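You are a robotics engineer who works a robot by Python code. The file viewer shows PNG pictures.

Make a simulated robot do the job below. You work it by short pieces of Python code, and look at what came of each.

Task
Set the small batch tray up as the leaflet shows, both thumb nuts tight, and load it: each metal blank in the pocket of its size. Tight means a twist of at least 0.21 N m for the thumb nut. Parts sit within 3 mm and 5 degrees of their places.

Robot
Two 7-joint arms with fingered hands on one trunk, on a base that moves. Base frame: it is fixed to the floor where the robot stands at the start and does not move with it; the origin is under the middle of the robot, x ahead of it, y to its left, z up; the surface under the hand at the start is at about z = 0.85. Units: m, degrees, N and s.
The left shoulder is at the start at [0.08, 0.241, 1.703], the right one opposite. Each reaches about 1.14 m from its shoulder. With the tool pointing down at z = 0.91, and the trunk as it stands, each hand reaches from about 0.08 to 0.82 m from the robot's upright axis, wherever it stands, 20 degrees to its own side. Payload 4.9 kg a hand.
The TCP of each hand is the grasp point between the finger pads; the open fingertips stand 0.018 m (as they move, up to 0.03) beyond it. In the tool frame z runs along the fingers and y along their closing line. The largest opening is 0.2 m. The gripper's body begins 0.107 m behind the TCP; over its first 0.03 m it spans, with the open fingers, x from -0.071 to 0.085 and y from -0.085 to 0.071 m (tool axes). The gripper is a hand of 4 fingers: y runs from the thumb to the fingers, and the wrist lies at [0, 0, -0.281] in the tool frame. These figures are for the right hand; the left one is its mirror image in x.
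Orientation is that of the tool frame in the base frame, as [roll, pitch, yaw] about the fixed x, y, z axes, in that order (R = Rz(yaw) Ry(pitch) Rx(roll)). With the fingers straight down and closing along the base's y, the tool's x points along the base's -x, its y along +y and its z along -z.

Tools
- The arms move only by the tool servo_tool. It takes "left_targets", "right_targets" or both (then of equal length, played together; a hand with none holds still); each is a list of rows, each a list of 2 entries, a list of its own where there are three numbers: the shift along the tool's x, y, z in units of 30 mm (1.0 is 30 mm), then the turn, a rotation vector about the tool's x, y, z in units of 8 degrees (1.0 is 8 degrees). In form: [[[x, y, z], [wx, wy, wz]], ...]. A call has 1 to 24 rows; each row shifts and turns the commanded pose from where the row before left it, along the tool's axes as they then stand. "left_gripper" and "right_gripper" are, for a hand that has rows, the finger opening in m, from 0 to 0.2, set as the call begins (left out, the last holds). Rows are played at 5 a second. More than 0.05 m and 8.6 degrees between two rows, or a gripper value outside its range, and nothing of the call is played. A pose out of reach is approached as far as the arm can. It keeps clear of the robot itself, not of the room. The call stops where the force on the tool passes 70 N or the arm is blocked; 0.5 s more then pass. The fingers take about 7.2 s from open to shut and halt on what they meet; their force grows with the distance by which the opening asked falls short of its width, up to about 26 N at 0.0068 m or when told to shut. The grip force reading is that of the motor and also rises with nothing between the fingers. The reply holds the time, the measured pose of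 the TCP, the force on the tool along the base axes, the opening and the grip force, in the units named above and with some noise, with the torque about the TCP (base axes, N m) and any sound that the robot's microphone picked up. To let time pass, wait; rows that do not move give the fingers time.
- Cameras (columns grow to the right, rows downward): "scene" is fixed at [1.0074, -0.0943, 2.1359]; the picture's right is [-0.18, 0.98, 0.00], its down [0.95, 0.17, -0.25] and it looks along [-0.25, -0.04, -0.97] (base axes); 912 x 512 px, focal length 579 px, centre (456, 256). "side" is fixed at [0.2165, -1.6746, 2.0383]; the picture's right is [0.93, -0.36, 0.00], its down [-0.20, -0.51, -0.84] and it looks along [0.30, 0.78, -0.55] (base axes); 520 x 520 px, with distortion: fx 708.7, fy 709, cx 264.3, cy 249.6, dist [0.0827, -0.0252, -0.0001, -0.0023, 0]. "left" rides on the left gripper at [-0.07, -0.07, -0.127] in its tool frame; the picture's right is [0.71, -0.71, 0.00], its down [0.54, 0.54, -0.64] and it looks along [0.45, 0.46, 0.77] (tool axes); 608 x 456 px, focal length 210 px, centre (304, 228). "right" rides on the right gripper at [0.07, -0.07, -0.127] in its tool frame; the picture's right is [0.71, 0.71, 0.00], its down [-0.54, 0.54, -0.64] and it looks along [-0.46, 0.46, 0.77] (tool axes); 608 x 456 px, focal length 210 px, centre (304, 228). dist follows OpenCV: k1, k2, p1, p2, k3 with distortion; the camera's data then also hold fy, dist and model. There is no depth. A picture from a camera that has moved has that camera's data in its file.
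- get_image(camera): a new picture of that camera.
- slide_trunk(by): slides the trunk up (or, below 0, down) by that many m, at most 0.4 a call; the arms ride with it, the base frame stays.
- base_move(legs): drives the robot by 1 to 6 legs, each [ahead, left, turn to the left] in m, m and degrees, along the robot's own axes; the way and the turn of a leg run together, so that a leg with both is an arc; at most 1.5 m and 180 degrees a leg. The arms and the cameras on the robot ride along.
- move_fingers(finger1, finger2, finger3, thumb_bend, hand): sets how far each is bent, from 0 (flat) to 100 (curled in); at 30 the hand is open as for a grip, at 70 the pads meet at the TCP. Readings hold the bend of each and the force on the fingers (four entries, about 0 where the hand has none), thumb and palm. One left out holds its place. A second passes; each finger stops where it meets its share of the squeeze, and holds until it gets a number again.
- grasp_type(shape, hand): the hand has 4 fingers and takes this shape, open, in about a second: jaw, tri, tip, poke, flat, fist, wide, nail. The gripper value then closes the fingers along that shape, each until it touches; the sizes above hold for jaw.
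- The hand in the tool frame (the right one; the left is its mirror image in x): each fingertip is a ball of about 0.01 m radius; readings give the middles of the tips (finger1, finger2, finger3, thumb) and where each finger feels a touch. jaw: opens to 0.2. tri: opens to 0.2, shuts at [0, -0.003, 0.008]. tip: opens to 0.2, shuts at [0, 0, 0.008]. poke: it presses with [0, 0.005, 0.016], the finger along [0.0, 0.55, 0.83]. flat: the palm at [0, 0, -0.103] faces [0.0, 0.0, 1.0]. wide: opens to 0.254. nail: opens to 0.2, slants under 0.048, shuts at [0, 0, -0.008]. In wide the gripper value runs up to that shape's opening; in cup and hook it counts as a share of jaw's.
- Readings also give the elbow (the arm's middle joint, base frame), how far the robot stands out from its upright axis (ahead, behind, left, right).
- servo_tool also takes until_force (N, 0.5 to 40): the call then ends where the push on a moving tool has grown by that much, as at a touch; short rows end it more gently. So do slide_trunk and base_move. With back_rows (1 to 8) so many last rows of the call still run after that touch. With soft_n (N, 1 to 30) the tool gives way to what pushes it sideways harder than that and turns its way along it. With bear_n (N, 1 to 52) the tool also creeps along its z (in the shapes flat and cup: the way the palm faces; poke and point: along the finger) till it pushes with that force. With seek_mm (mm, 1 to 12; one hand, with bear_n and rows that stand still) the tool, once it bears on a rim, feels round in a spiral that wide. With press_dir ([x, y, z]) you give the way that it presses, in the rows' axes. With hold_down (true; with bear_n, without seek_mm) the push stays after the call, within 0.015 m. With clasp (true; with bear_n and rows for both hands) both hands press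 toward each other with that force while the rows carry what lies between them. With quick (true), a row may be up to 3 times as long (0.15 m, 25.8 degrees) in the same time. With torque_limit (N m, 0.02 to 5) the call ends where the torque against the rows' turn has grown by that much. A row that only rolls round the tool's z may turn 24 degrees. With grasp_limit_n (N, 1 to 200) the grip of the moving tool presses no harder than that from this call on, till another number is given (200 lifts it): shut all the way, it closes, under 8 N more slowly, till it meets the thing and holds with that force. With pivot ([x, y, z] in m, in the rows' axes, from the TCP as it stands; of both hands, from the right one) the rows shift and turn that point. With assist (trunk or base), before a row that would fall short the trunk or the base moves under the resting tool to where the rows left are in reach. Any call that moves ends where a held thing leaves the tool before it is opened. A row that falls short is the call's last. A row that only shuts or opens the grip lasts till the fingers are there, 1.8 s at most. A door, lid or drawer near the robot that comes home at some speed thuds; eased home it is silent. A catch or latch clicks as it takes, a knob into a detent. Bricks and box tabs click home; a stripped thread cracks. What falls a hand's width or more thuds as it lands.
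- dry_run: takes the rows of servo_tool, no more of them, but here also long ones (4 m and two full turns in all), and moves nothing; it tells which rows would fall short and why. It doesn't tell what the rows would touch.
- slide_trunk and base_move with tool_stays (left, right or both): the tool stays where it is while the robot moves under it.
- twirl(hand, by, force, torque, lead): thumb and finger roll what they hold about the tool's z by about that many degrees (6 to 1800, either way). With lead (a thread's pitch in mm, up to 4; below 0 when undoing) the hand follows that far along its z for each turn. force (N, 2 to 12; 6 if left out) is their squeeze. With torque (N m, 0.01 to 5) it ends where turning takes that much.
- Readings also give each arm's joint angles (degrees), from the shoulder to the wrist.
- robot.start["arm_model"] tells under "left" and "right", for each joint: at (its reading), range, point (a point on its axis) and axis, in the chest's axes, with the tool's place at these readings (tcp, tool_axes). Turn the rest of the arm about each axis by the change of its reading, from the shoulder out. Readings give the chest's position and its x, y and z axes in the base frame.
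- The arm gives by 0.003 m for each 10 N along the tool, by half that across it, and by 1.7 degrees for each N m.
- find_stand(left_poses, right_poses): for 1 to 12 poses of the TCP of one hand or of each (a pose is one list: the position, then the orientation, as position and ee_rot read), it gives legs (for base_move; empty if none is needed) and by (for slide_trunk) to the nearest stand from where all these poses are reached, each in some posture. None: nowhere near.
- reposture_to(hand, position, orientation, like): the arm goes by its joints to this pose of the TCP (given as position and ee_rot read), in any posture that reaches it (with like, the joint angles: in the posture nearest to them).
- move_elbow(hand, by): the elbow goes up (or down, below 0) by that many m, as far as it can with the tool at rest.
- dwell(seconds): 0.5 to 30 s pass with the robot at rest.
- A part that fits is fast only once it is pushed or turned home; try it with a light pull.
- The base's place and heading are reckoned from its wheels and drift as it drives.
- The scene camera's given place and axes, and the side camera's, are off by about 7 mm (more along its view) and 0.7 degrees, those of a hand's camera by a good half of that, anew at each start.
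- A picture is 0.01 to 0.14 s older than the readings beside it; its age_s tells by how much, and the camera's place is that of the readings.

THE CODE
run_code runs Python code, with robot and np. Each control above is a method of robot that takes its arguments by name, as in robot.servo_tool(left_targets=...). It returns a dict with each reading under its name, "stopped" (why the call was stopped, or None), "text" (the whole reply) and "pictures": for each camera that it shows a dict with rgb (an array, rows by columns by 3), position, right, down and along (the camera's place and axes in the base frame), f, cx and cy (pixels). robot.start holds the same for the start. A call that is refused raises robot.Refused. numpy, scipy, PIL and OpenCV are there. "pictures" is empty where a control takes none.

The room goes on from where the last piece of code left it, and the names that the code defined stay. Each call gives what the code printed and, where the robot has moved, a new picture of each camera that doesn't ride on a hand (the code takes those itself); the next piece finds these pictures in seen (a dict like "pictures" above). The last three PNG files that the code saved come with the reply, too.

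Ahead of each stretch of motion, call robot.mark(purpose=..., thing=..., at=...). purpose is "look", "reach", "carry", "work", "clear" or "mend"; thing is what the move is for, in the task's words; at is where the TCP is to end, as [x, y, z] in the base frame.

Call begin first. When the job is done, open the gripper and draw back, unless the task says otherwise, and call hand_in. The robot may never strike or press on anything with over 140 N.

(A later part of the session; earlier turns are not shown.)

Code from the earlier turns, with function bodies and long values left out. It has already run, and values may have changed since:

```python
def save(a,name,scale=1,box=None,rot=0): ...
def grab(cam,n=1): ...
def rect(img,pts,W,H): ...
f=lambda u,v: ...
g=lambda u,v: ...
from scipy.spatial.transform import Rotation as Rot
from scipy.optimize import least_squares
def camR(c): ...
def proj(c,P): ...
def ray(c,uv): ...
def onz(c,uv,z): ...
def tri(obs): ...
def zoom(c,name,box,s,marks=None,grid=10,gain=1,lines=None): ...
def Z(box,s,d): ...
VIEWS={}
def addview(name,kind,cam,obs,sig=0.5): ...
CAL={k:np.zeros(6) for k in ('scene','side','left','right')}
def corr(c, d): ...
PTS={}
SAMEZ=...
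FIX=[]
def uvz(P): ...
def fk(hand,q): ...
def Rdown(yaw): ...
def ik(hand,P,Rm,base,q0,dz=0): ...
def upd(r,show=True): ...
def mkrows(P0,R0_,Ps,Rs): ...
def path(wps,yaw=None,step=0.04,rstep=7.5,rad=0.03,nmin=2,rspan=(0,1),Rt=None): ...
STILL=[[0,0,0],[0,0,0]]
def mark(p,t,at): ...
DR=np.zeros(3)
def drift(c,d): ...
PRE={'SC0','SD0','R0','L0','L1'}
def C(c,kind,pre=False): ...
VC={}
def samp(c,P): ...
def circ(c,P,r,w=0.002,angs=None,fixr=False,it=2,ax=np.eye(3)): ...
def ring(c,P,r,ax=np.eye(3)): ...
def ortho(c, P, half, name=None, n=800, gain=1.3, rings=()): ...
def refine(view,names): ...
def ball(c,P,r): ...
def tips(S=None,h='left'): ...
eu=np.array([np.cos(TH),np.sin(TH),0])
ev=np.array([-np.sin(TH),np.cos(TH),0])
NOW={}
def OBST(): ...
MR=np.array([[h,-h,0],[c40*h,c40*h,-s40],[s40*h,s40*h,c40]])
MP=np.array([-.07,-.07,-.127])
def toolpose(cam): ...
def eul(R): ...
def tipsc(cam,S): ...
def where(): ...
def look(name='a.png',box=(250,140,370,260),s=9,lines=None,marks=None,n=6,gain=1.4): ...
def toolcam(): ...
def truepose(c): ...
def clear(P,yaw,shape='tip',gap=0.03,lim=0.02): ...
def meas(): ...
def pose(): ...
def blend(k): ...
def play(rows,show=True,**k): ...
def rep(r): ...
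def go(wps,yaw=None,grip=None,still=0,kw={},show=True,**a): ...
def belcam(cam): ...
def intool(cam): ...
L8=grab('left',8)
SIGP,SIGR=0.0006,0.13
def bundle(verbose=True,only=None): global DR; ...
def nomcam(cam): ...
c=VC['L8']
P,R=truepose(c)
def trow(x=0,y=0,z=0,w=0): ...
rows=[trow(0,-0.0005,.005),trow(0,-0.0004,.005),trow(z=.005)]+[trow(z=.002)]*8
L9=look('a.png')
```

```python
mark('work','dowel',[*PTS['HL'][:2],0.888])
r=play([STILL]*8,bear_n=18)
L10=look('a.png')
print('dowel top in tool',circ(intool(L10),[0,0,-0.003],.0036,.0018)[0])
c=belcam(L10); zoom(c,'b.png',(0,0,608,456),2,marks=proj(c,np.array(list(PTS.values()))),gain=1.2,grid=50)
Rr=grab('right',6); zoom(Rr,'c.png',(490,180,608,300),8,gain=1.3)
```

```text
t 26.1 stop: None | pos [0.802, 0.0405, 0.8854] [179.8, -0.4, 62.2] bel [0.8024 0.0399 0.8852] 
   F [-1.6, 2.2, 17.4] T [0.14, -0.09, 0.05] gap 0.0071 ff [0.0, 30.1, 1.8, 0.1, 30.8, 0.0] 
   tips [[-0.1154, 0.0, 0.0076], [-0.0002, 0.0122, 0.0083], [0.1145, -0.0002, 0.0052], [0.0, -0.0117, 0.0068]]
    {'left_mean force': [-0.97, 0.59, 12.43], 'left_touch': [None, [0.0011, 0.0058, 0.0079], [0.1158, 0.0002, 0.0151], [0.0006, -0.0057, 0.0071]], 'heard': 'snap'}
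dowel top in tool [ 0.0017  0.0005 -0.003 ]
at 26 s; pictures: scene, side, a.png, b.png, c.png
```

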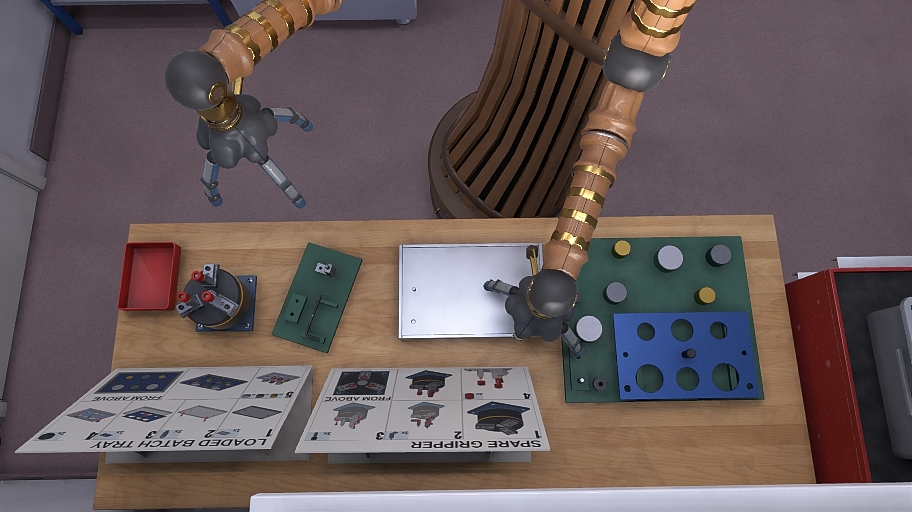

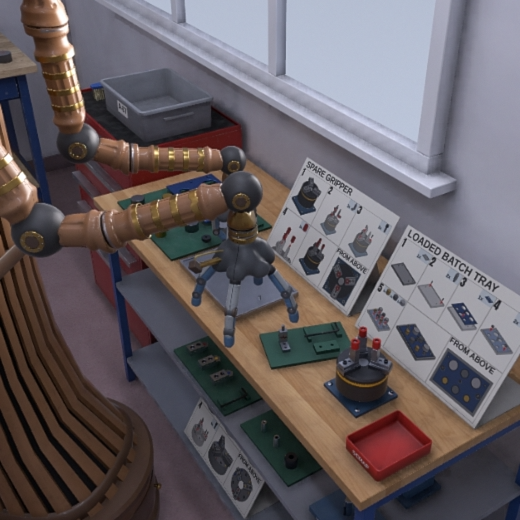

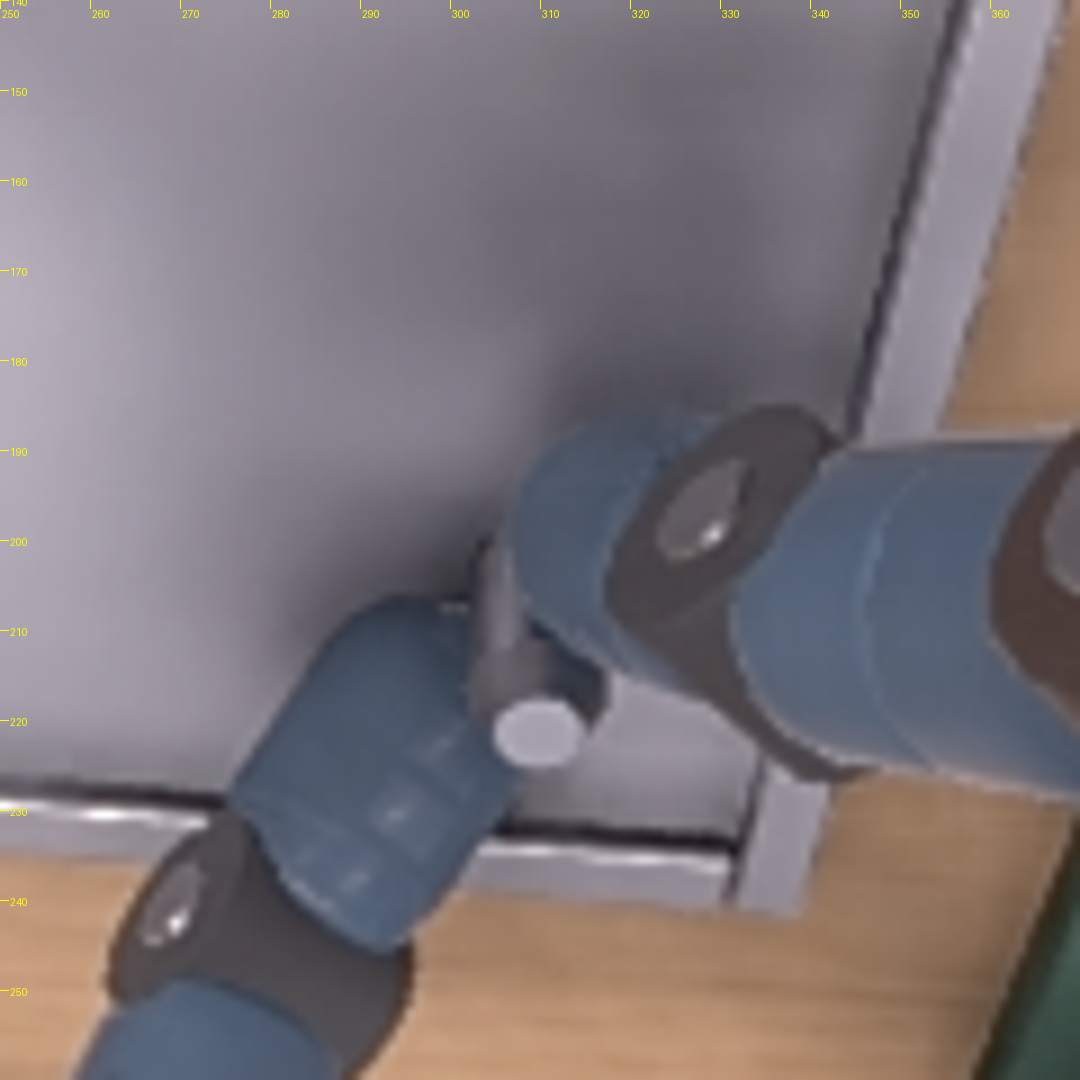

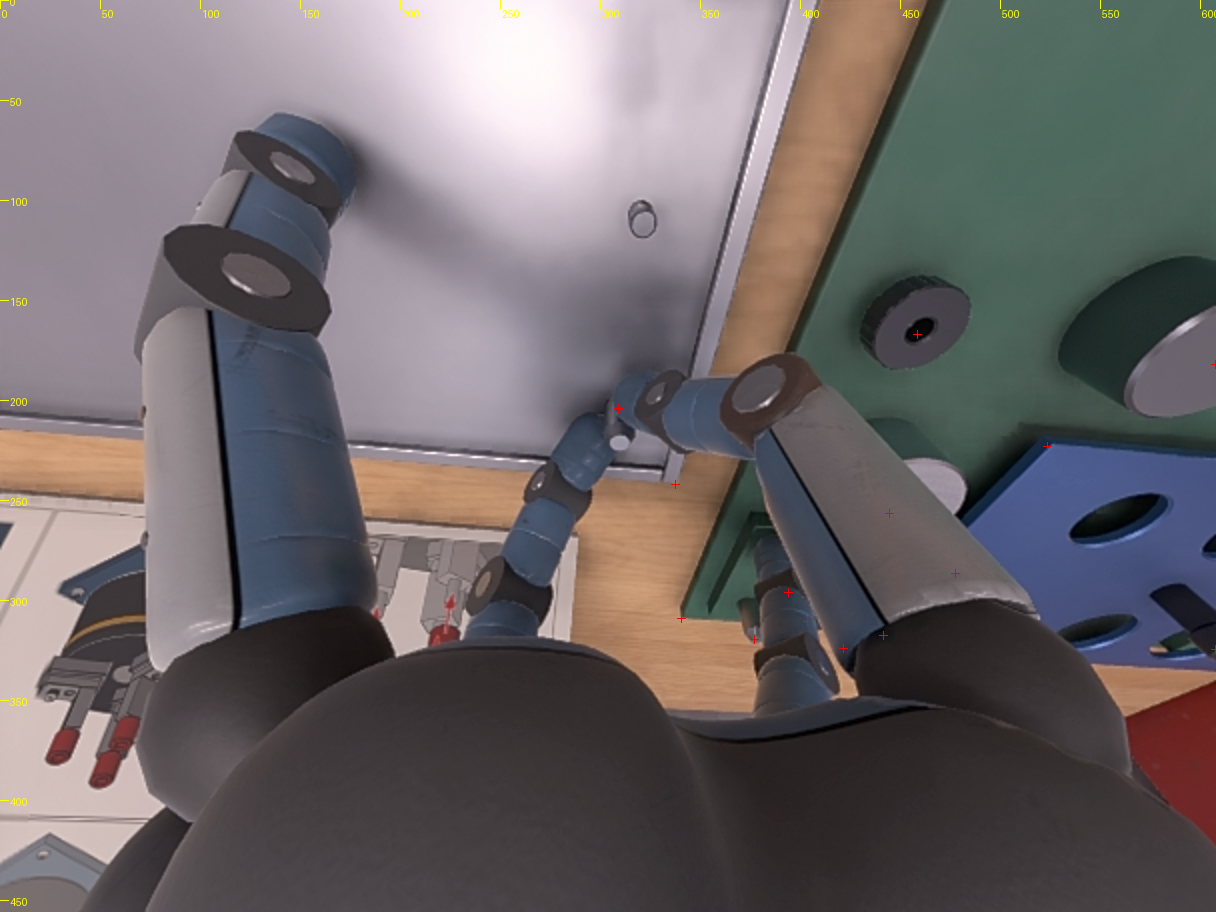

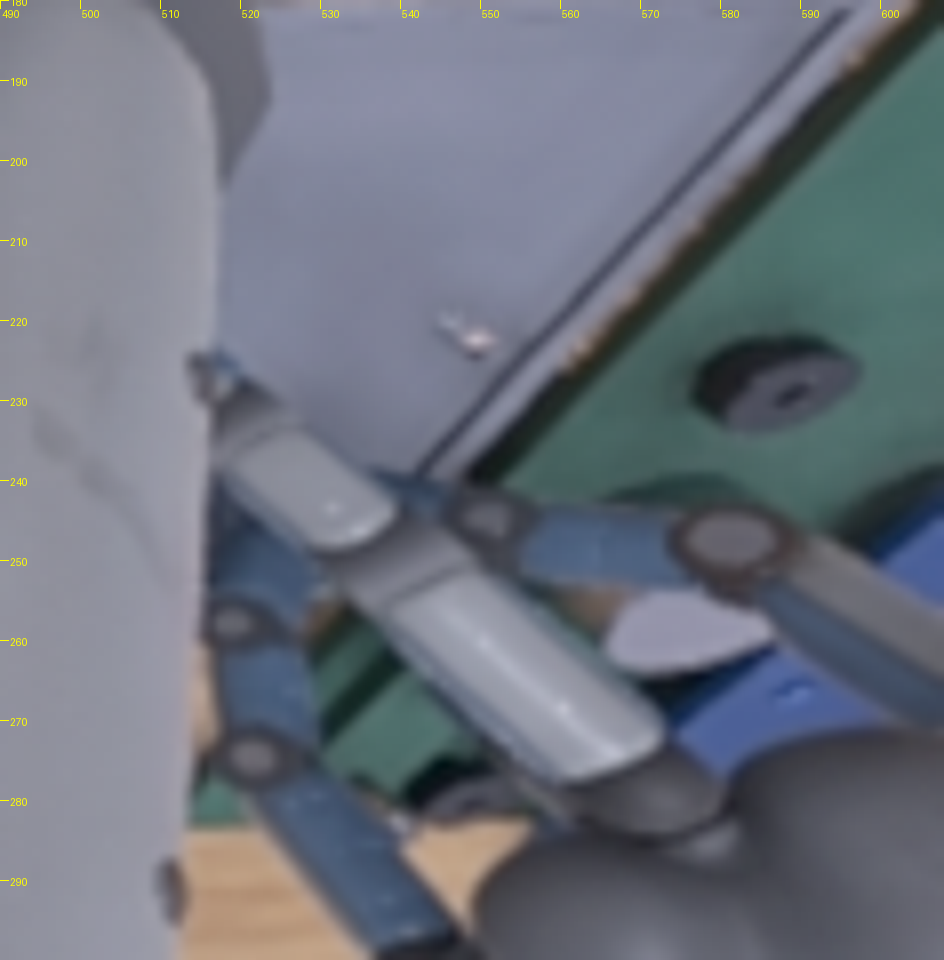

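```python
print(toolpose(robot.get_image(camera='left')['pictures']['left'])[0])
r=play([trow(z=-0.0006)]*2+[STILL]*2)
```

```text
[0.8029 0.039  0.885 ]
t 27.0 stop: None | pos [0.8019, 0.0404, 0.8854] [179.8, -0.4, 62.2] bel [0.8023 0.0399 0.886 ] 
   F [-2.4, 1.8, 16.5] T [0.2, -0.05, 0.02] gap 0.0071 ff [0.1, 29.3, 1.6, 0.0, 30.6, 0.0] 
   tips [[-0.1154, 0.0, 0.0076], [-0.0002, 0.0122, 0.0083], [0.1157, 0.0003, 0.0061], [0.0, -0.0117, 0.0068]]
    {'left_mean force': [-0.54, 1.85, 16.22], 'left_touch': [None, [0.0012, 0.0055, 0.0079], [0.1147, -0.0001, 0.0142], [0.0005, -0.0064, 0.0075]]}
at 27 s; pictures: scene, side
```

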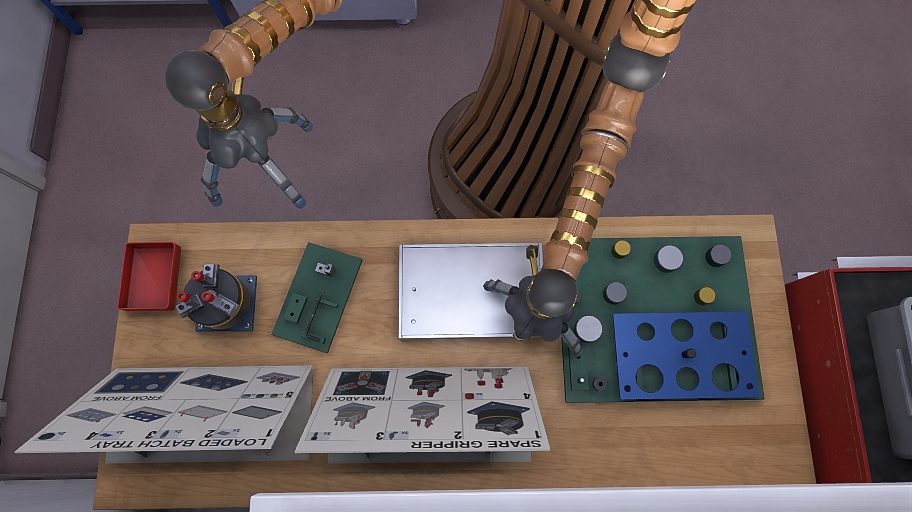

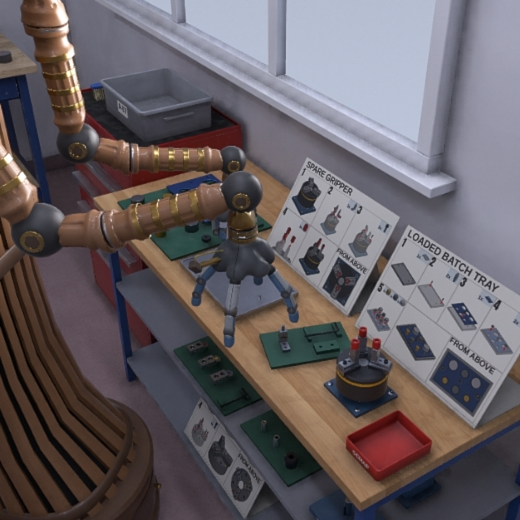

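```python
r=play([trow(z=-0.0016)]*4+[STILL]*2)
```

```text
t 28.3 stop: None | pos [0.8041, 0.0407, 0.8845] [179.9, -0.2, 62.0] bel [0.8035 0.0405 0.885 ] 
   F [-0.3, -1.3, 2.1] T [0.1, -0.08, 0.0] gap 0.0073 ff [0.1, 26.6, 1.0, 0.0, 26.5, 0.0] 
   tips [[-0.1154, 0.0, 0.0076], [-0.0002, 0.0122, 0.0083], [0.1147, 0.0006, 0.0059], [0.0, -0.0117, 0.0068]]
    {'left_mean force': [0.15, -1.37, 3.14], 'left_touch': [None, [0.0017, 0.0058, 0.0081], [0.1152, -0.0002, 0.0159], [0.0007, -0.005, 0.007]]}
at 28 s; pictures: scene, side
```

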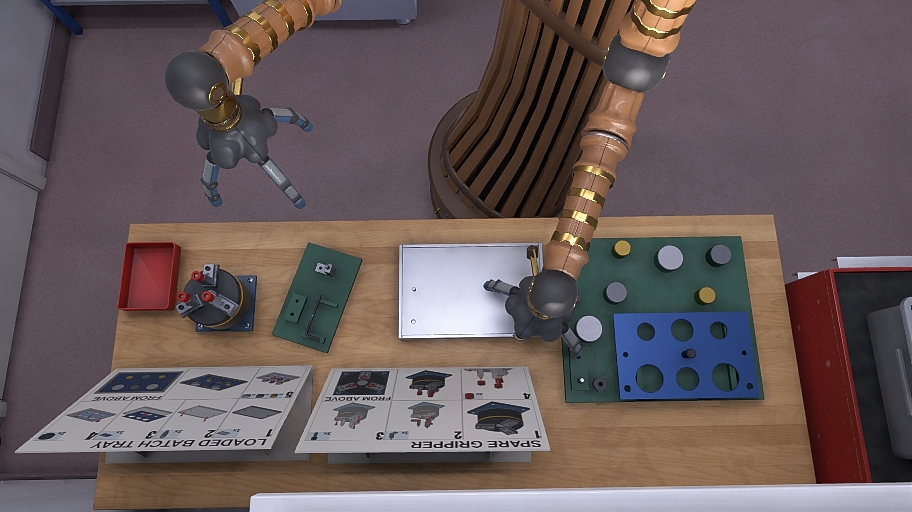

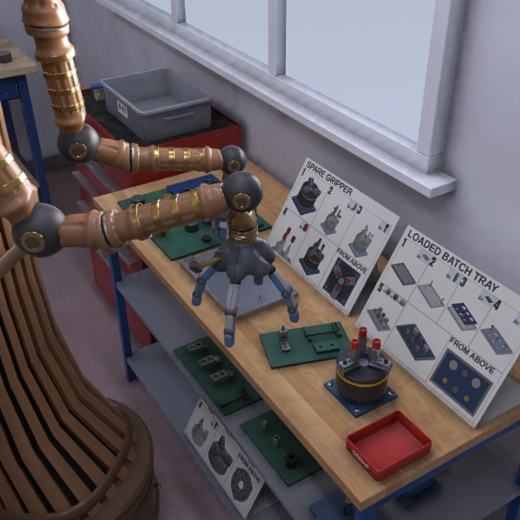

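```python
r=play([trow(z=-0.0011)]*2+[STILL]*2)
```

```text
t 29.4 stop: None | pos [0.8018, 0.0394, 0.8862] [179.9, 0.0, 62.0] bel [0.8031 0.0402 0.8869] 
   F [1.6, 0.6, -4.1] T [0.04, -0.09, 0.0] gap 0.0068 ff [0.0, 24.8, 0.6, 0.0, 23.4, 0.1] 
   tips [[-0.1154, 0.0, 0.0076], [-0.0002, 0.0122, 0.0083], [0.1147, 0.0006, 0.0059], [0.0, -0.0117, 0.0068]]
    {'left_mean force': [1.36, -0.89, -4.15], 'left_touch': [None, [0.0009, 0.0056, 0.0086], [0.1152, -0.0001, 0.0151], [0.0002, -0.0055, 0.0063]]}
at 29 s; pictures: scene, side
```

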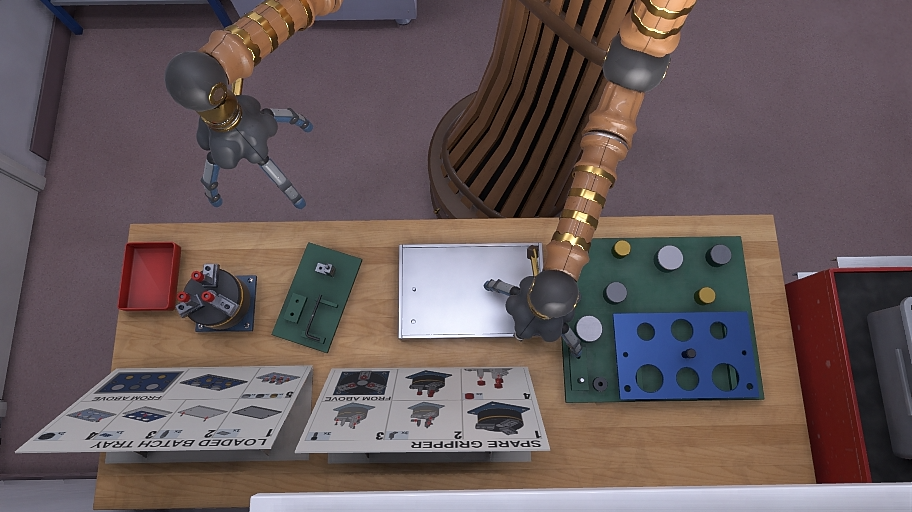

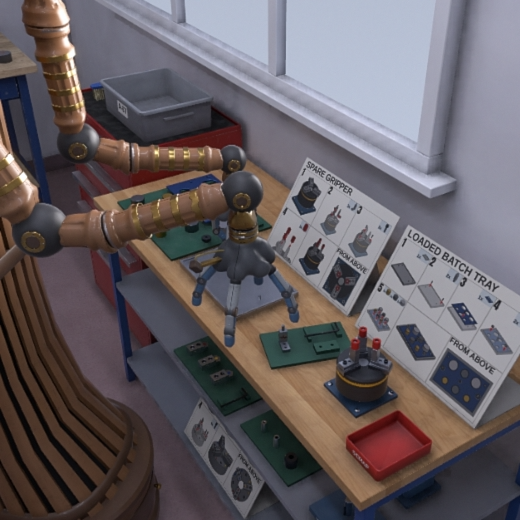

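```python
P,R=pose()
mark('clear','dowel',P+[0,0,.035])
play([STILL],left_gripper=0.022)
D=PTS['D2']
mark('reach','dowel',[D[0],D[1],0.8935])
P,R=pose()
go([np.r_[P[:2],0.935],[D[0],D[1],0.935],[D[0],D[1],0.920]],64,step=0.03,rad=0.018)
L11=grab('left',8); c=belcam(L11); P,R=pose()
hh=circ(c,D,.0036,.0018); print('D2',hh,R.T@(hh[0]-P))
zoom(c,'a.png',(250,140,370,260),9,lines=[ring(c,hh[0],hh[1])],gain=1.3)
zoom(c,'b.png',(0,0,608,456),2,marks=proj(c,np.array(list(PTS.values()))),gain=1.2,grid=50)
```

```text
t 30.9 stop: None | pos [0.802, 0.0402, 0.887] [179.9, 0.1, 62.0] bel [0.8027 0.0402 0.8871] 
   F [0.2, 0.7, 0.2] T [0.04, 0.01, 0.02] gap 0.0211 ff [0.0, 0.0, 0.0, 0.0, 0.0, 0.0] 
   tips [[-0.1448, -0.0002, -0.0113], [-0.0002, 0.021, 0.0081], [0.145, -0.0007, -0.0121], [0.0009, -0.0196, 0.0081]]
    {'left_mean force': [0.92, -0.35, -0.94]}
t 33.3 stop: None | pos [0.9149, 0.1593, 0.9207] [179.9, 0.2, 63.7] bel [0.9135 0.1588 0.9203] 
   F [-0.4, 0.5, 0.4] T [0.03, -0.06, 0.03] gap 0.0211 ff [0.1, 0.1, 0.0, 0.0, 0.0, 0.0] 
   tips [[-0.1447, -0.0002, -0.0106], [-0.0002, 0.021, 0.0081], [0.1455, -0.0004, -0.013], [0.0009, -0.0196, 0.0081]]
D2 (array([0.9127, 0.1595, 0.895 ]), np.float64(0.0036617463684213074), np.float64(0.00010818289582041271), np.float64(1.0)) [ 0.0003 -0.0011  0.0253]
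at 33 s; pictures: scene, side, a.png, b.png
```

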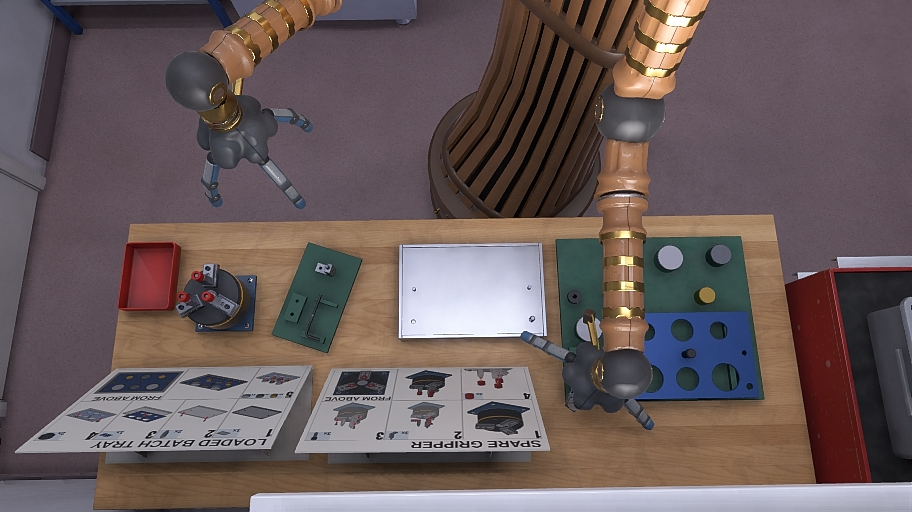

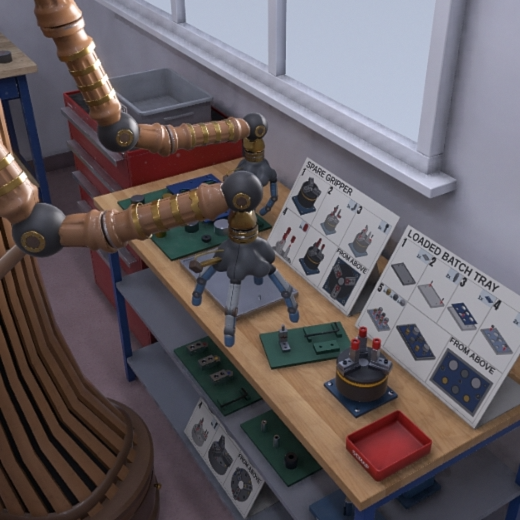

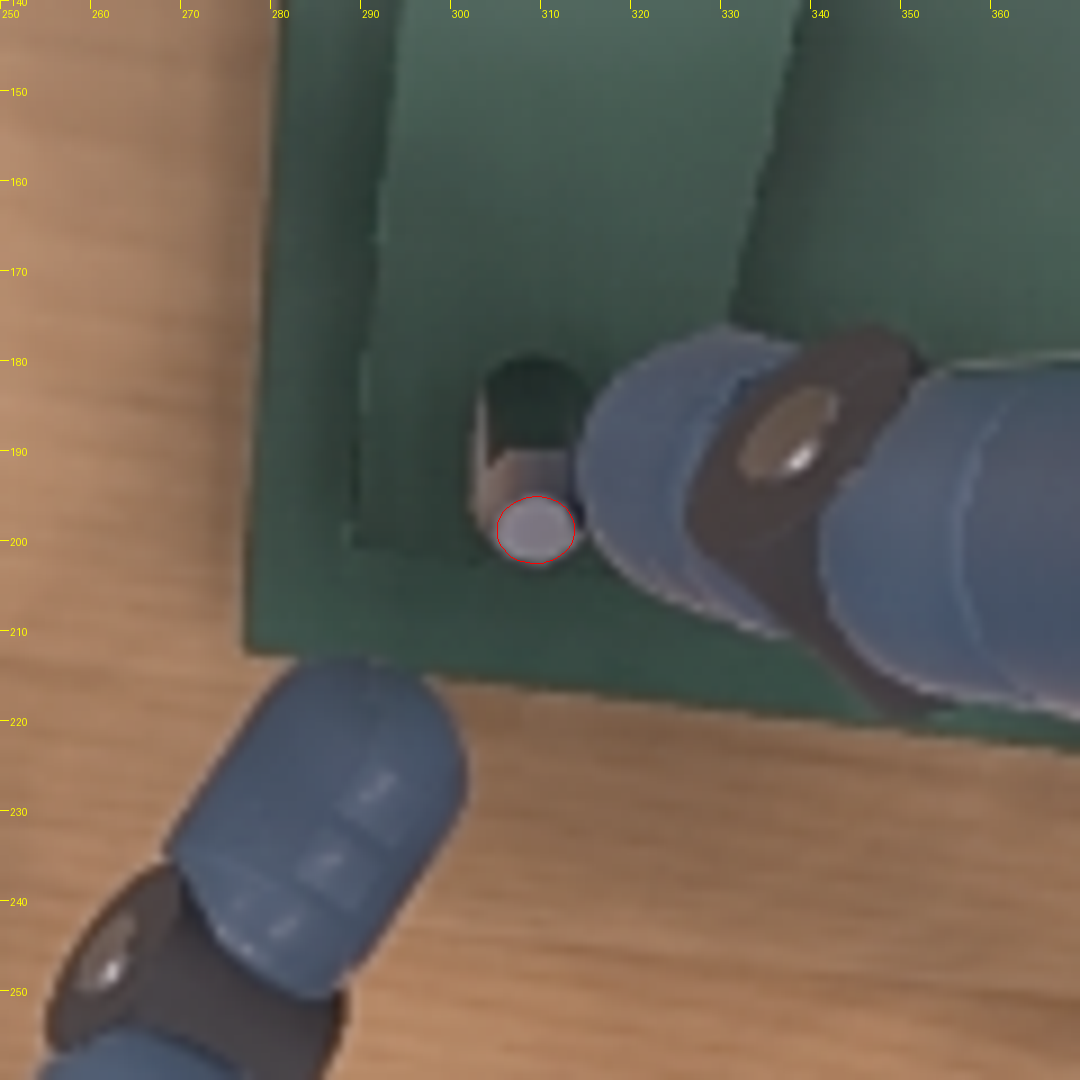

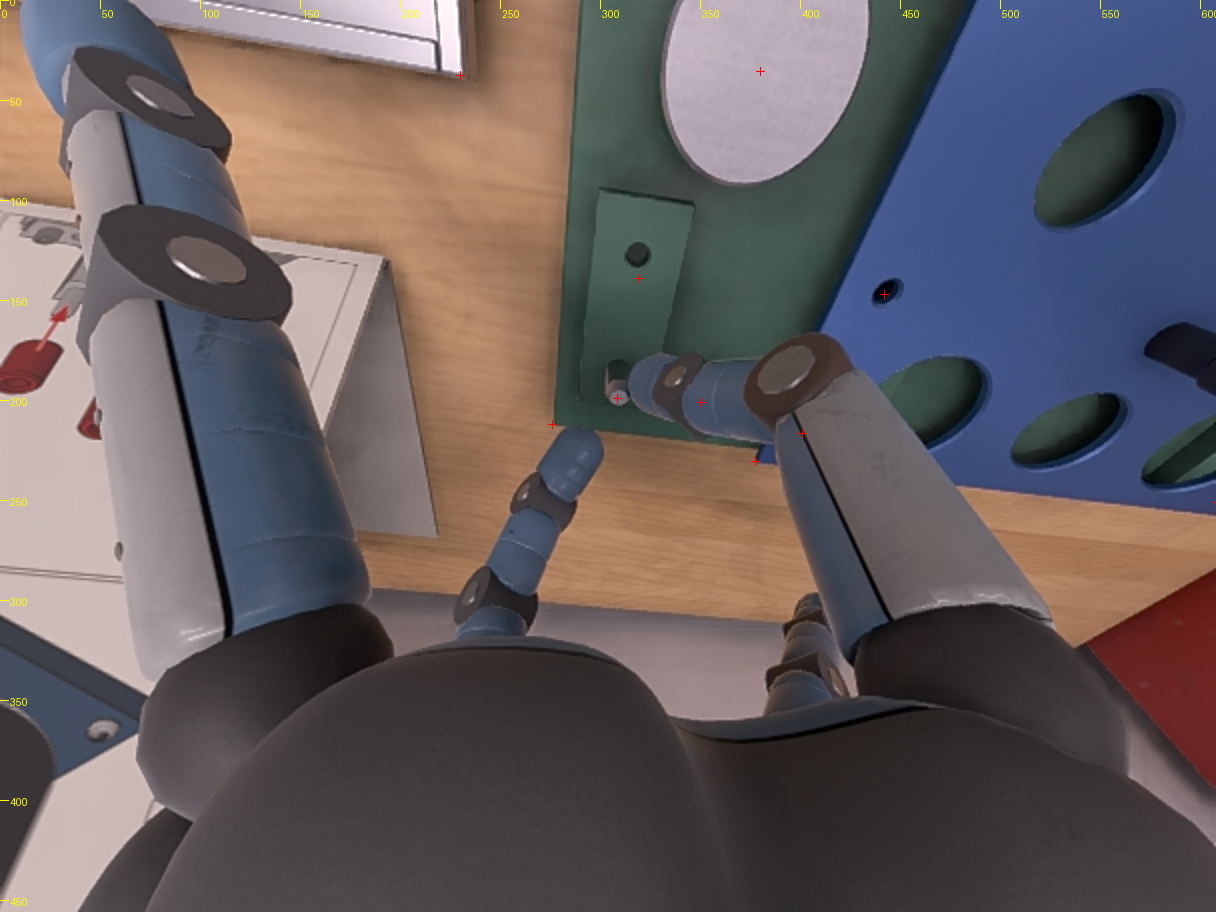

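```python
def UV(u,v,z): return u*eu+v*ev+np.array([0,0,z])
def chk(rows,shape='tip',gap=0.02):
    P,R=pose(); out={}
    for s,w in rows:
        for _ in range(2):
            P=P+R@np.array(s)*.015; R=R@Rot.from_rotvec(np.radians(np.array(w)*4.)).as_matrix()
            for k,v in clear(P,eul(R)[2],shape,gap).items(): out[k]=min(v,out.get(k,9))
    return out
go([[hh[0][0],hh[0][1],0.8935]],step=0.01)
play([STILL],left_gripper=0.0)
print('dowel top in tool',circ(intool(grab('left',4)),[0,0,-0.002],.0036,.0018)[0])
H=PTS['HR']; P,R=pose()
mark('carry','dowel',[H[0],H[1],0.891])
NOW['D1']=PTS['HL']+[0,0,.023]; NOW['D2']=np.array([0,0,0.])
W=[np.r_[P[:2],0.94],UV(.81,-.15,.94),[H[0],H[1],.935],[H[0],H[1],0.919]]
cl=chk(path(W,68,step=0.04,rad=0.02)); print(cl); assert cl.get('leaflet',1)>0.008
go(W,68,step=0.04,rad=0.02)
L12=grab('left',8); c=belcam(L12); P,R=pose()
hh=circ(c,H,.005,.003); print('hole',hh,R.T@(hh[0]-P))
print('dowel top in tool',circ(intool(L12),[0,0,-0.002],.0036,.0018))
zoom(c,'a.png',(250,140,370,260),9,lines=[ring(c,hh[0],hh[1])],gain=1.2)
zoom(c,'b.png',(0,0,608,456),2,marks=proj(c,np.array(list(PTS.values()))),gain=1.2,grid=50)
```

```text
t 34.6 stop: None | pos [0.9116, 0.1596, 0.8926] [179.8, 0.1, 63.7] bel [0.9124 0.1593 0.8933] 
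   F [0.4, -0.3, -0.1] T [0.0, -0.02, 0.01] gap 0.0211 ff [0.0, 0.0, 0.0, 0.1, 0.0, 0.1] 
   tips [[-0.1447, -0.0002, -0.0106], [-0.0002, 0.021, 0.0081], [0.1455, -0.0004, -0.013], [0.0009, -0.0196, 0.0081]]
t 36.1 stop: None | pos [0.9115, 0.1593, 0.8926] [179.8, 0.1, 63.7] bel [0.9122 0.1591 0.8932] 
   F [0.9, -0.2, -0.3] T [0.0, -0.02, -0.02] gap 0.007 ff [0.0, 25.1, 0.0, 0.0, 24.3, 0.0] 
   tips [[-0.1289, -0.0001, -0.0005], [-0.0006, 0.0127, 0.008], [0.1307, -0.0002, -0.0023], [-0.0007, -0.0107, 0.0071]]
    {'left_mean force': [0.22, -0.12, 0.11], 'left_touch': [None, [0.0008, 0.0066, 0.0081], None, [-0.0004, -0.005, 0.0072]]}
dowel top in tool [ 0.0014  0.0014 -0.002 ]
{'N2': 0.016, 'plate': 0.019}
t 39.4 stop: None | pos [0.8518, -0.2103, 0.9196] [-179.8, 0.0, 68.0] bel [ 0.8516 -0.2104  0.9191] 
   F [0.1, -0.1, -0.7] T [-0.02, -0.02, 0.0] gap 0.007 ff [0.0, 24.6, 0.1, 0.0, 24.8, 0.1] 
   tips [[-0.124, -0.0002, 0.003], [-0.0006, 0.0127, 0.008], [0.1166, -0.0002, 0.0067], [-0.0007, -0.0107, 0.0071]]
    {'left_touch': [None, [0.0006, 0.0067, 0.0078], None, [0.0003, -0.0052, 0.0071]]}
hole (array([ 0.8501, -0.2097,  0.8663]), np.float64(0.0048623275171294136), np.float64(0.00010537071219171362), np.float64(1.0)) [ 0.0001 -0.0016  0.0528]
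dowel top in tool (array([ 0.0014,  0.0015, -0.002 ]), np.float64(0.0036447238779354946), np.float64(7.769188960877549e-05), np.float64(1.0))
at 39 s; pictures: scene, side, a.png, b.png
```

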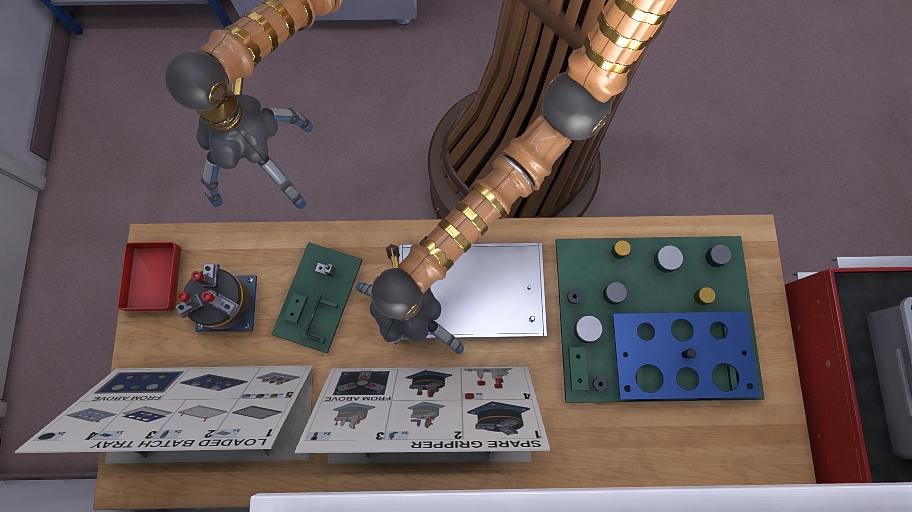

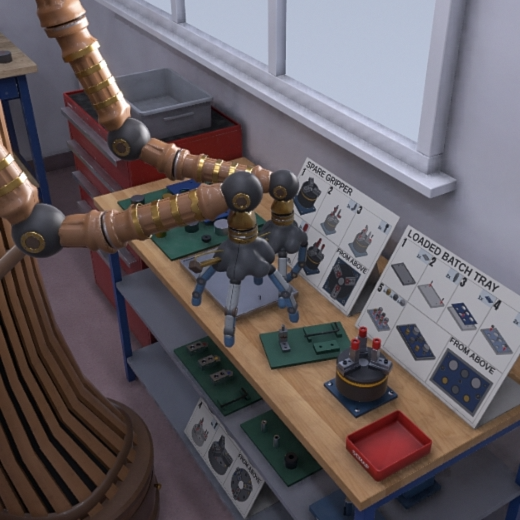

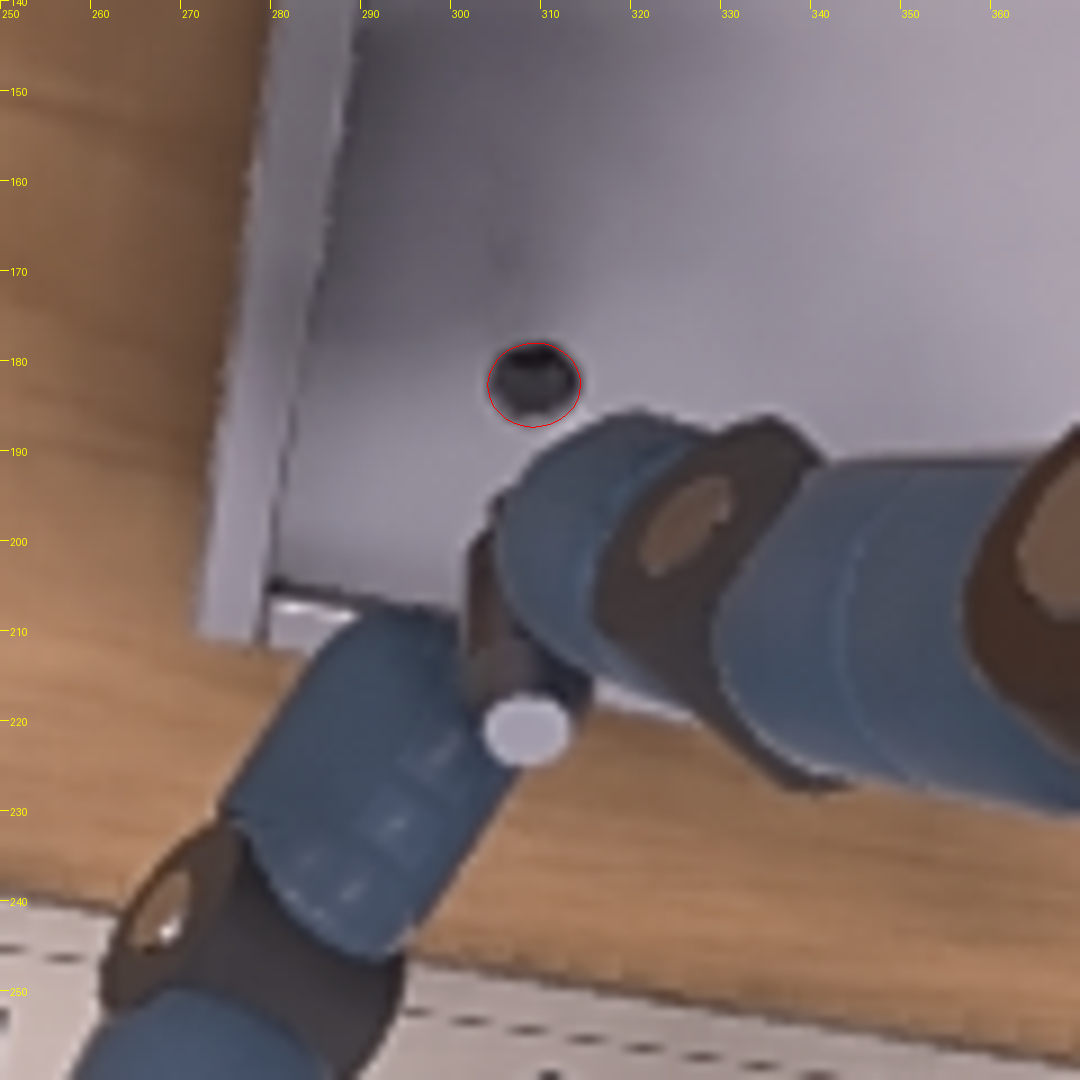

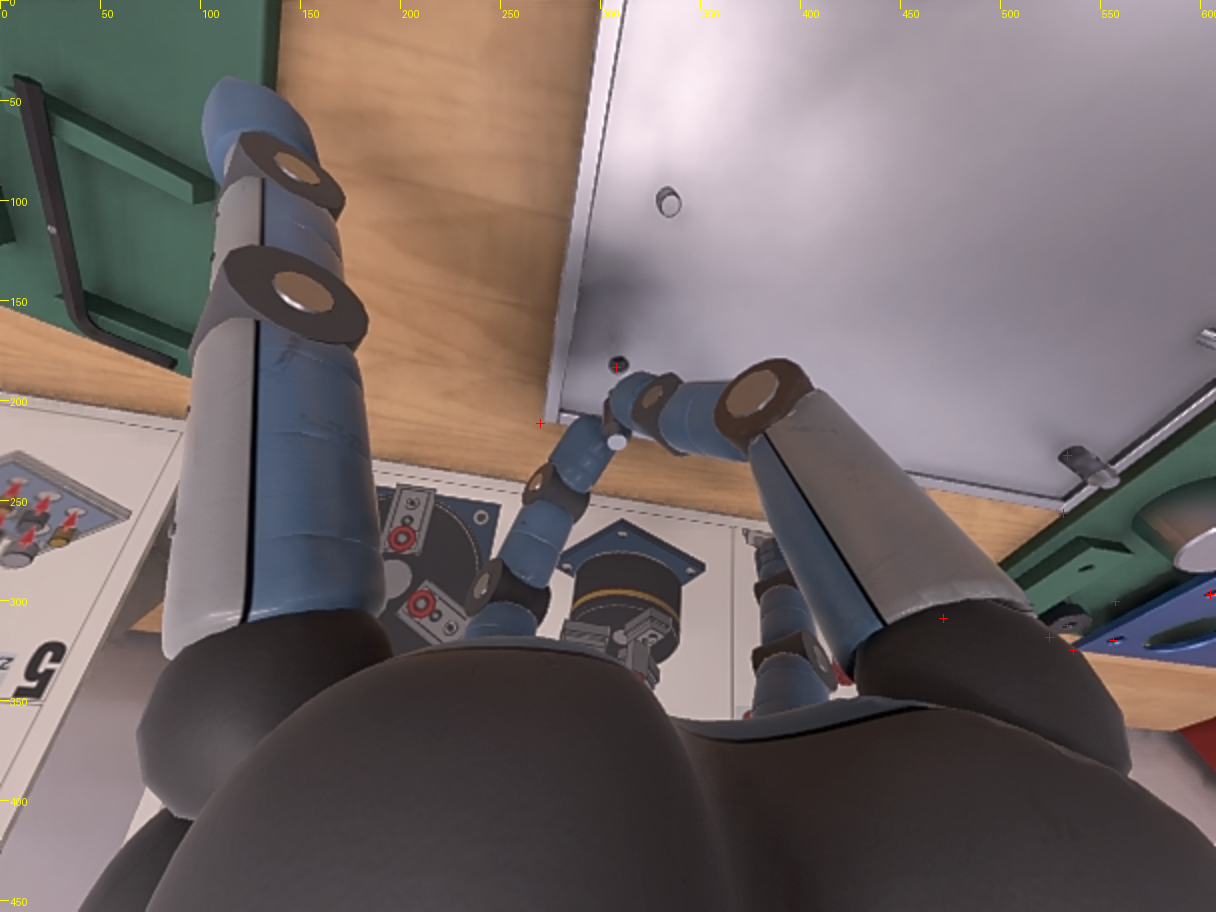

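```python
addview('L12','left',nomcam(L12),dict(HR=proj(c,hh[0])[0],trD=np.array([250+195/9,140+640/9])),0.3)
rows=[trow(-.0002,-0.0012,.005),trow(-.0002,-0.0011,.006),trow(z=.006)]+[trow(z=.0025)]*6
r=play(rows,until_force=5)
if r['left_position'][2]<0.894:
    mark('work','dowel',[*PTS['HR'][:2],0.886])
    r=play([STILL]*7,bear_n=17)
L13=look('a.png')
print('dowel top in tool',circ(intool(L13),[0,0,-0.002],.0036,.0018)[0])
```

```text
t 41.8 stop: stopped in row 9 (left hand): the force on the tool changed by as much as was asked; the commanded pose now lies on the row's line, as far along as the tool got | pos [0.8496, -0.2101, 0.8912] [-179.8, 0.0, 68.0] bel [ 0.85   -0.2103  0.8915] 
   F [-0.4, -0.7, -0.7] T [-0.02, 0.01, 0.02] gap 0.0069 ff [0.0, 25.9, 0.0, 0.1, 25.8, 0.0] 
   tips [[-0.124, -0.0002, 0.003], [-0.0006, 0.0127, 0.008], [0.1166, -0.0002, 0.0067], [-0.0007, -0.0107, 0.0071]]
    {'left_touch': [None, [0.0011, 0.0072, 0.0079], None, [0.0, -0.0052, 0.0072]], 'stopped in row 9 (left hand)': "the force on the tool changed by as much as was asked; the commanded pose now lies on the row's line, as far along as the tool got"}
t 43.4 stop: None | pos [0.8489, -0.2101, 0.8847] [-180.0, -0.1, 68.0] bel [ 0.8491 -0.2106  0.8849] 
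   F [-2.1, -1.0, 15.8] T [-0.01, 0.03, 0.01] gap 0.0077 ff [0.1, 29.5, 0.1, 0.0, 32.1, 0.0] 
   tips [[-0.124, -0.0002, 0.003], [-0.0007, 0.0131, 0.0062], [0.1166, -0.0002, 0.0067], [-0.0007, -0.0107, 0.0071]]
    {'left_mean force': [-1.9, -0.2, 11.39], 'left_touch': [None, [0.001, 0.0067, 0.0072], None, [0.0007, -0.0044, 0.0068]], 'heard': 'snap'}
dowel top in tool [ 0.002  0.002 -0.002]
at 43 s; pictures: scene, side, a.png
```

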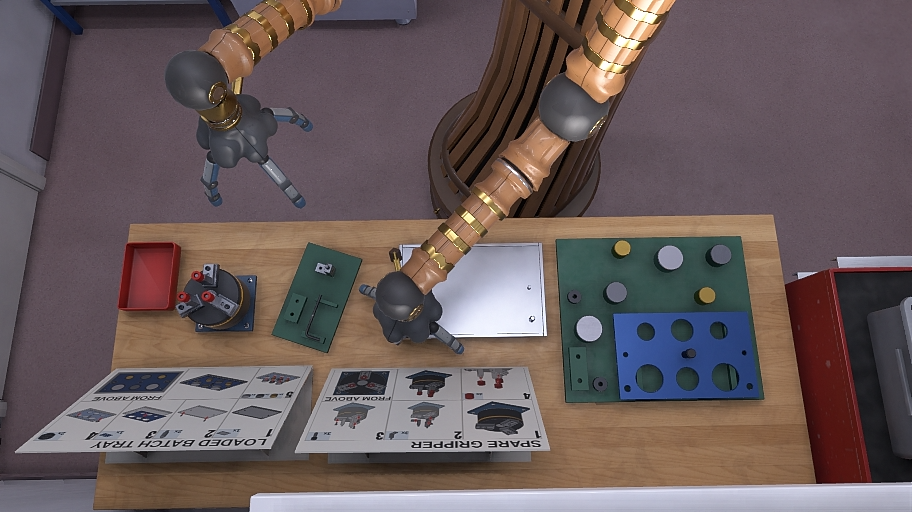

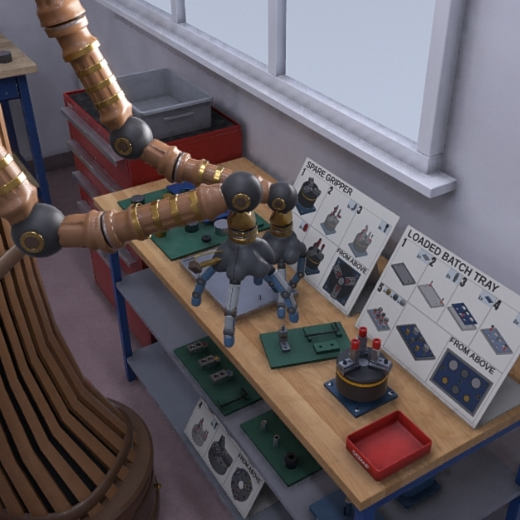

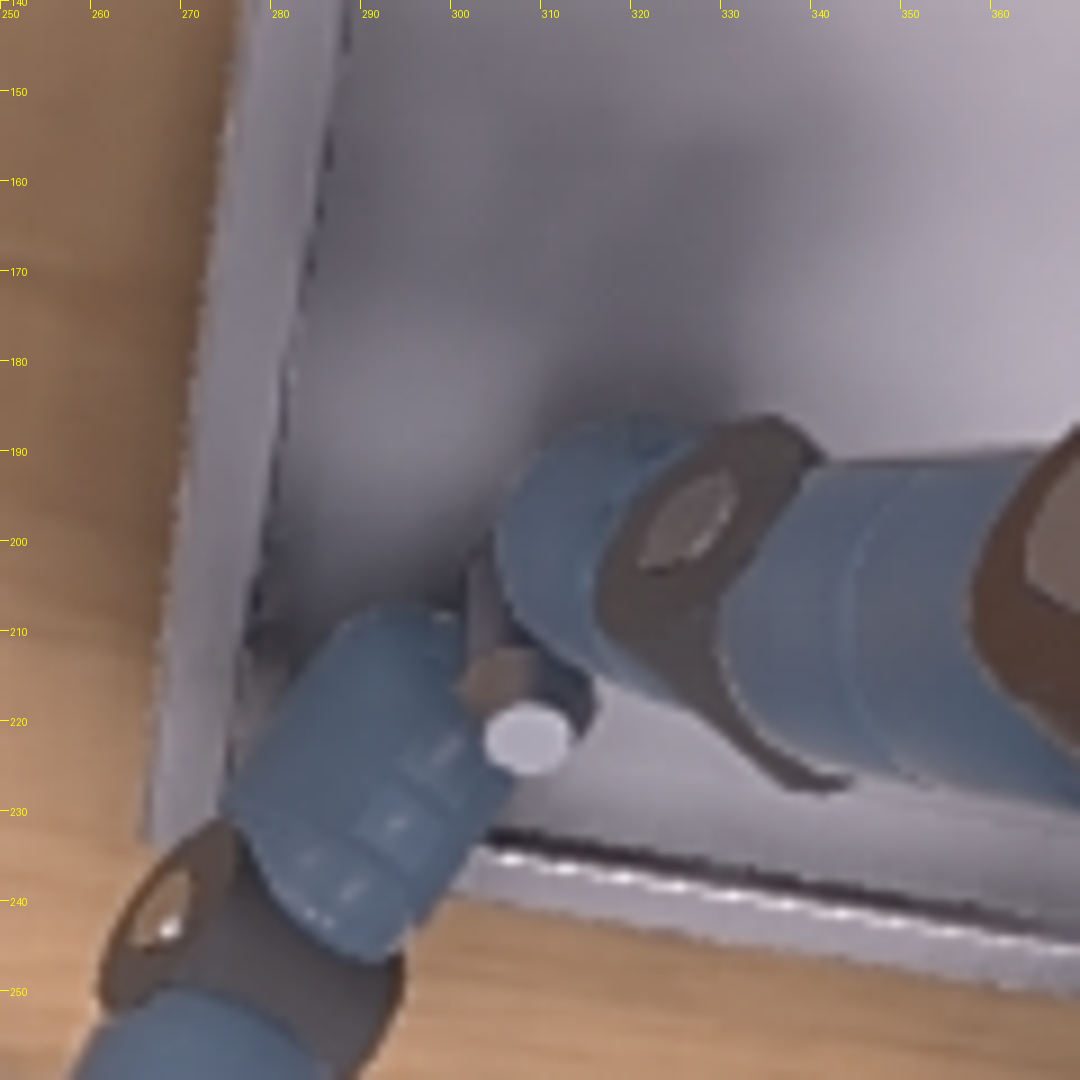

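```python
r=play([trow(z=-0.0018)]*5+[STILL]*2)
if r['left_mean force'][2]<-1.5 and r['left_position'][2]<0.8885:
    P,R=pose(); NOW['D2']=PTS['HR']+[0,0,.023]
    mark('clear','dowel',P+[-.02,0.01,.07])
    play([STILL],left_gripper=0.022)
    P,R=pose()
    go([np.r_[P[:2],0.925],P+[-.025,0.015,.07]],step=0.03)
    L14=grab('left',6); N14=nomcam(L14); c=belcam(L14)
    zoom(c,'a.png',(0,0,608,456),2,marks=proj(c,np.array(list(PTS.values()))),gain=1.2,grid=50)
    K=PTS['KN']; mark('reach','pocket plate',[K[0],K[1],0.905])
    upd(robot.grasp_type(shape='jaw',hand='left'),False)
    W=[[K[0]-.005,K[1]-.06,0.962],[K[0],K[1],0.945]]
    print(chk(path(W,56),'jaw',0.2))
    go(W,56,grip=0.04,step=0.045)
    L15=grab('left',8); N15=nomcam(L15); c=belcam(L15)
    zoom(c,'b.png',(0,0,608,456),2,marks=proj(c,np.array(list(PTS.values()))),gain=1.3,grid=50)
    zoom(c,'c.png',(250,140,370,260),9,lines=[ring(c,K,.01)],gain=1.6)
```

```text
t 44.9 stop: None | pos [0.8502, -0.2102, 0.8864] [-179.9, -0.1, 68.0] bel [ 0.8501 -0.2108  0.8862] 
   F [1.0, -0.8, -3.3] T [0.0, -0.01, 0.06] gap 0.0076 ff [0.1, 26.3, 0.1, 0.0, 25.3, 0.1] 
   tips [[-0.124, -0.0002, 0.003], [-0.0001, 0.0131, 0.0077], [0.1166, -0.0002, 0.0067], [-0.0007, -0.0107, 0.0071]]
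    {'left_mean force': [-0.07, -1.6, -2.53], 'left_touch': [None, [0.0007, 0.0065, 0.0081], None, [0.0002, -0.0048, 0.0072]]}
t 46.4 stop: None | pos [0.8494, -0.2109, 0.8868] [-179.9, -0.1, 68.0] bel [ 0.85   -0.2108  0.8866] 
   F [-0.9, 0.0, 0.6] T [0.04, 0.03, -0.02] gap 0.0214 ff [0.1, 0.0, 0.0, 0.1, 0.0, 0.0] 
   tips [[-0.1431, 0.0001, -0.0095], [0.0002, 0.0215, 0.0081], [0.1432, -0.0003, -0.0103], [-0.0001, -0.0213, 0.0075]]
    {'left_mean force': [0.28, -0.63, -0.75]}
t 47.7 stop: None | pos [0.8258, -0.1946, 0.9571] [-180.0, -0.1, 68.0] bel [ 0.8251 -0.1955  0.9568] 
   F [-0.3, 0.3, 0.4] T [0.01, -0.01, -0.03] gap 0.0214 ff [0.1, 0.0, 0.0, 0.0, 0.1, 0.1] 
   tips [[-0.1431, 0.0001, -0.0095], [0.0002, 0.0215, 0.0081], [0.1461, 0.0005, -0.013], [-0.0001, -0.0213, 0.0075]]
{'leaflet': 0.015}
t 52.2 stop: None | pos [0.82, 0.3701, 0.9467] [179.9, 0.1, 56.2] bel [0.8211 0.3692 0.9456] 
   F [0.2, 0.0, 0.0] T [-0.01, 0.03, 0.02] gap 0.0382 ff [0.1, 0.0, 0.0, 0.1, 0.0, 0.1] 
   tips [[-0.0291, -0.0001, 0.0085], [0.0009, 0.028, 0.0084], [0.0272, 0.0, 0.0078], [0.0, -0.0288, 0.0082]]
at 52 s; pictures: scene, side, a.png, b.png, c.png
```

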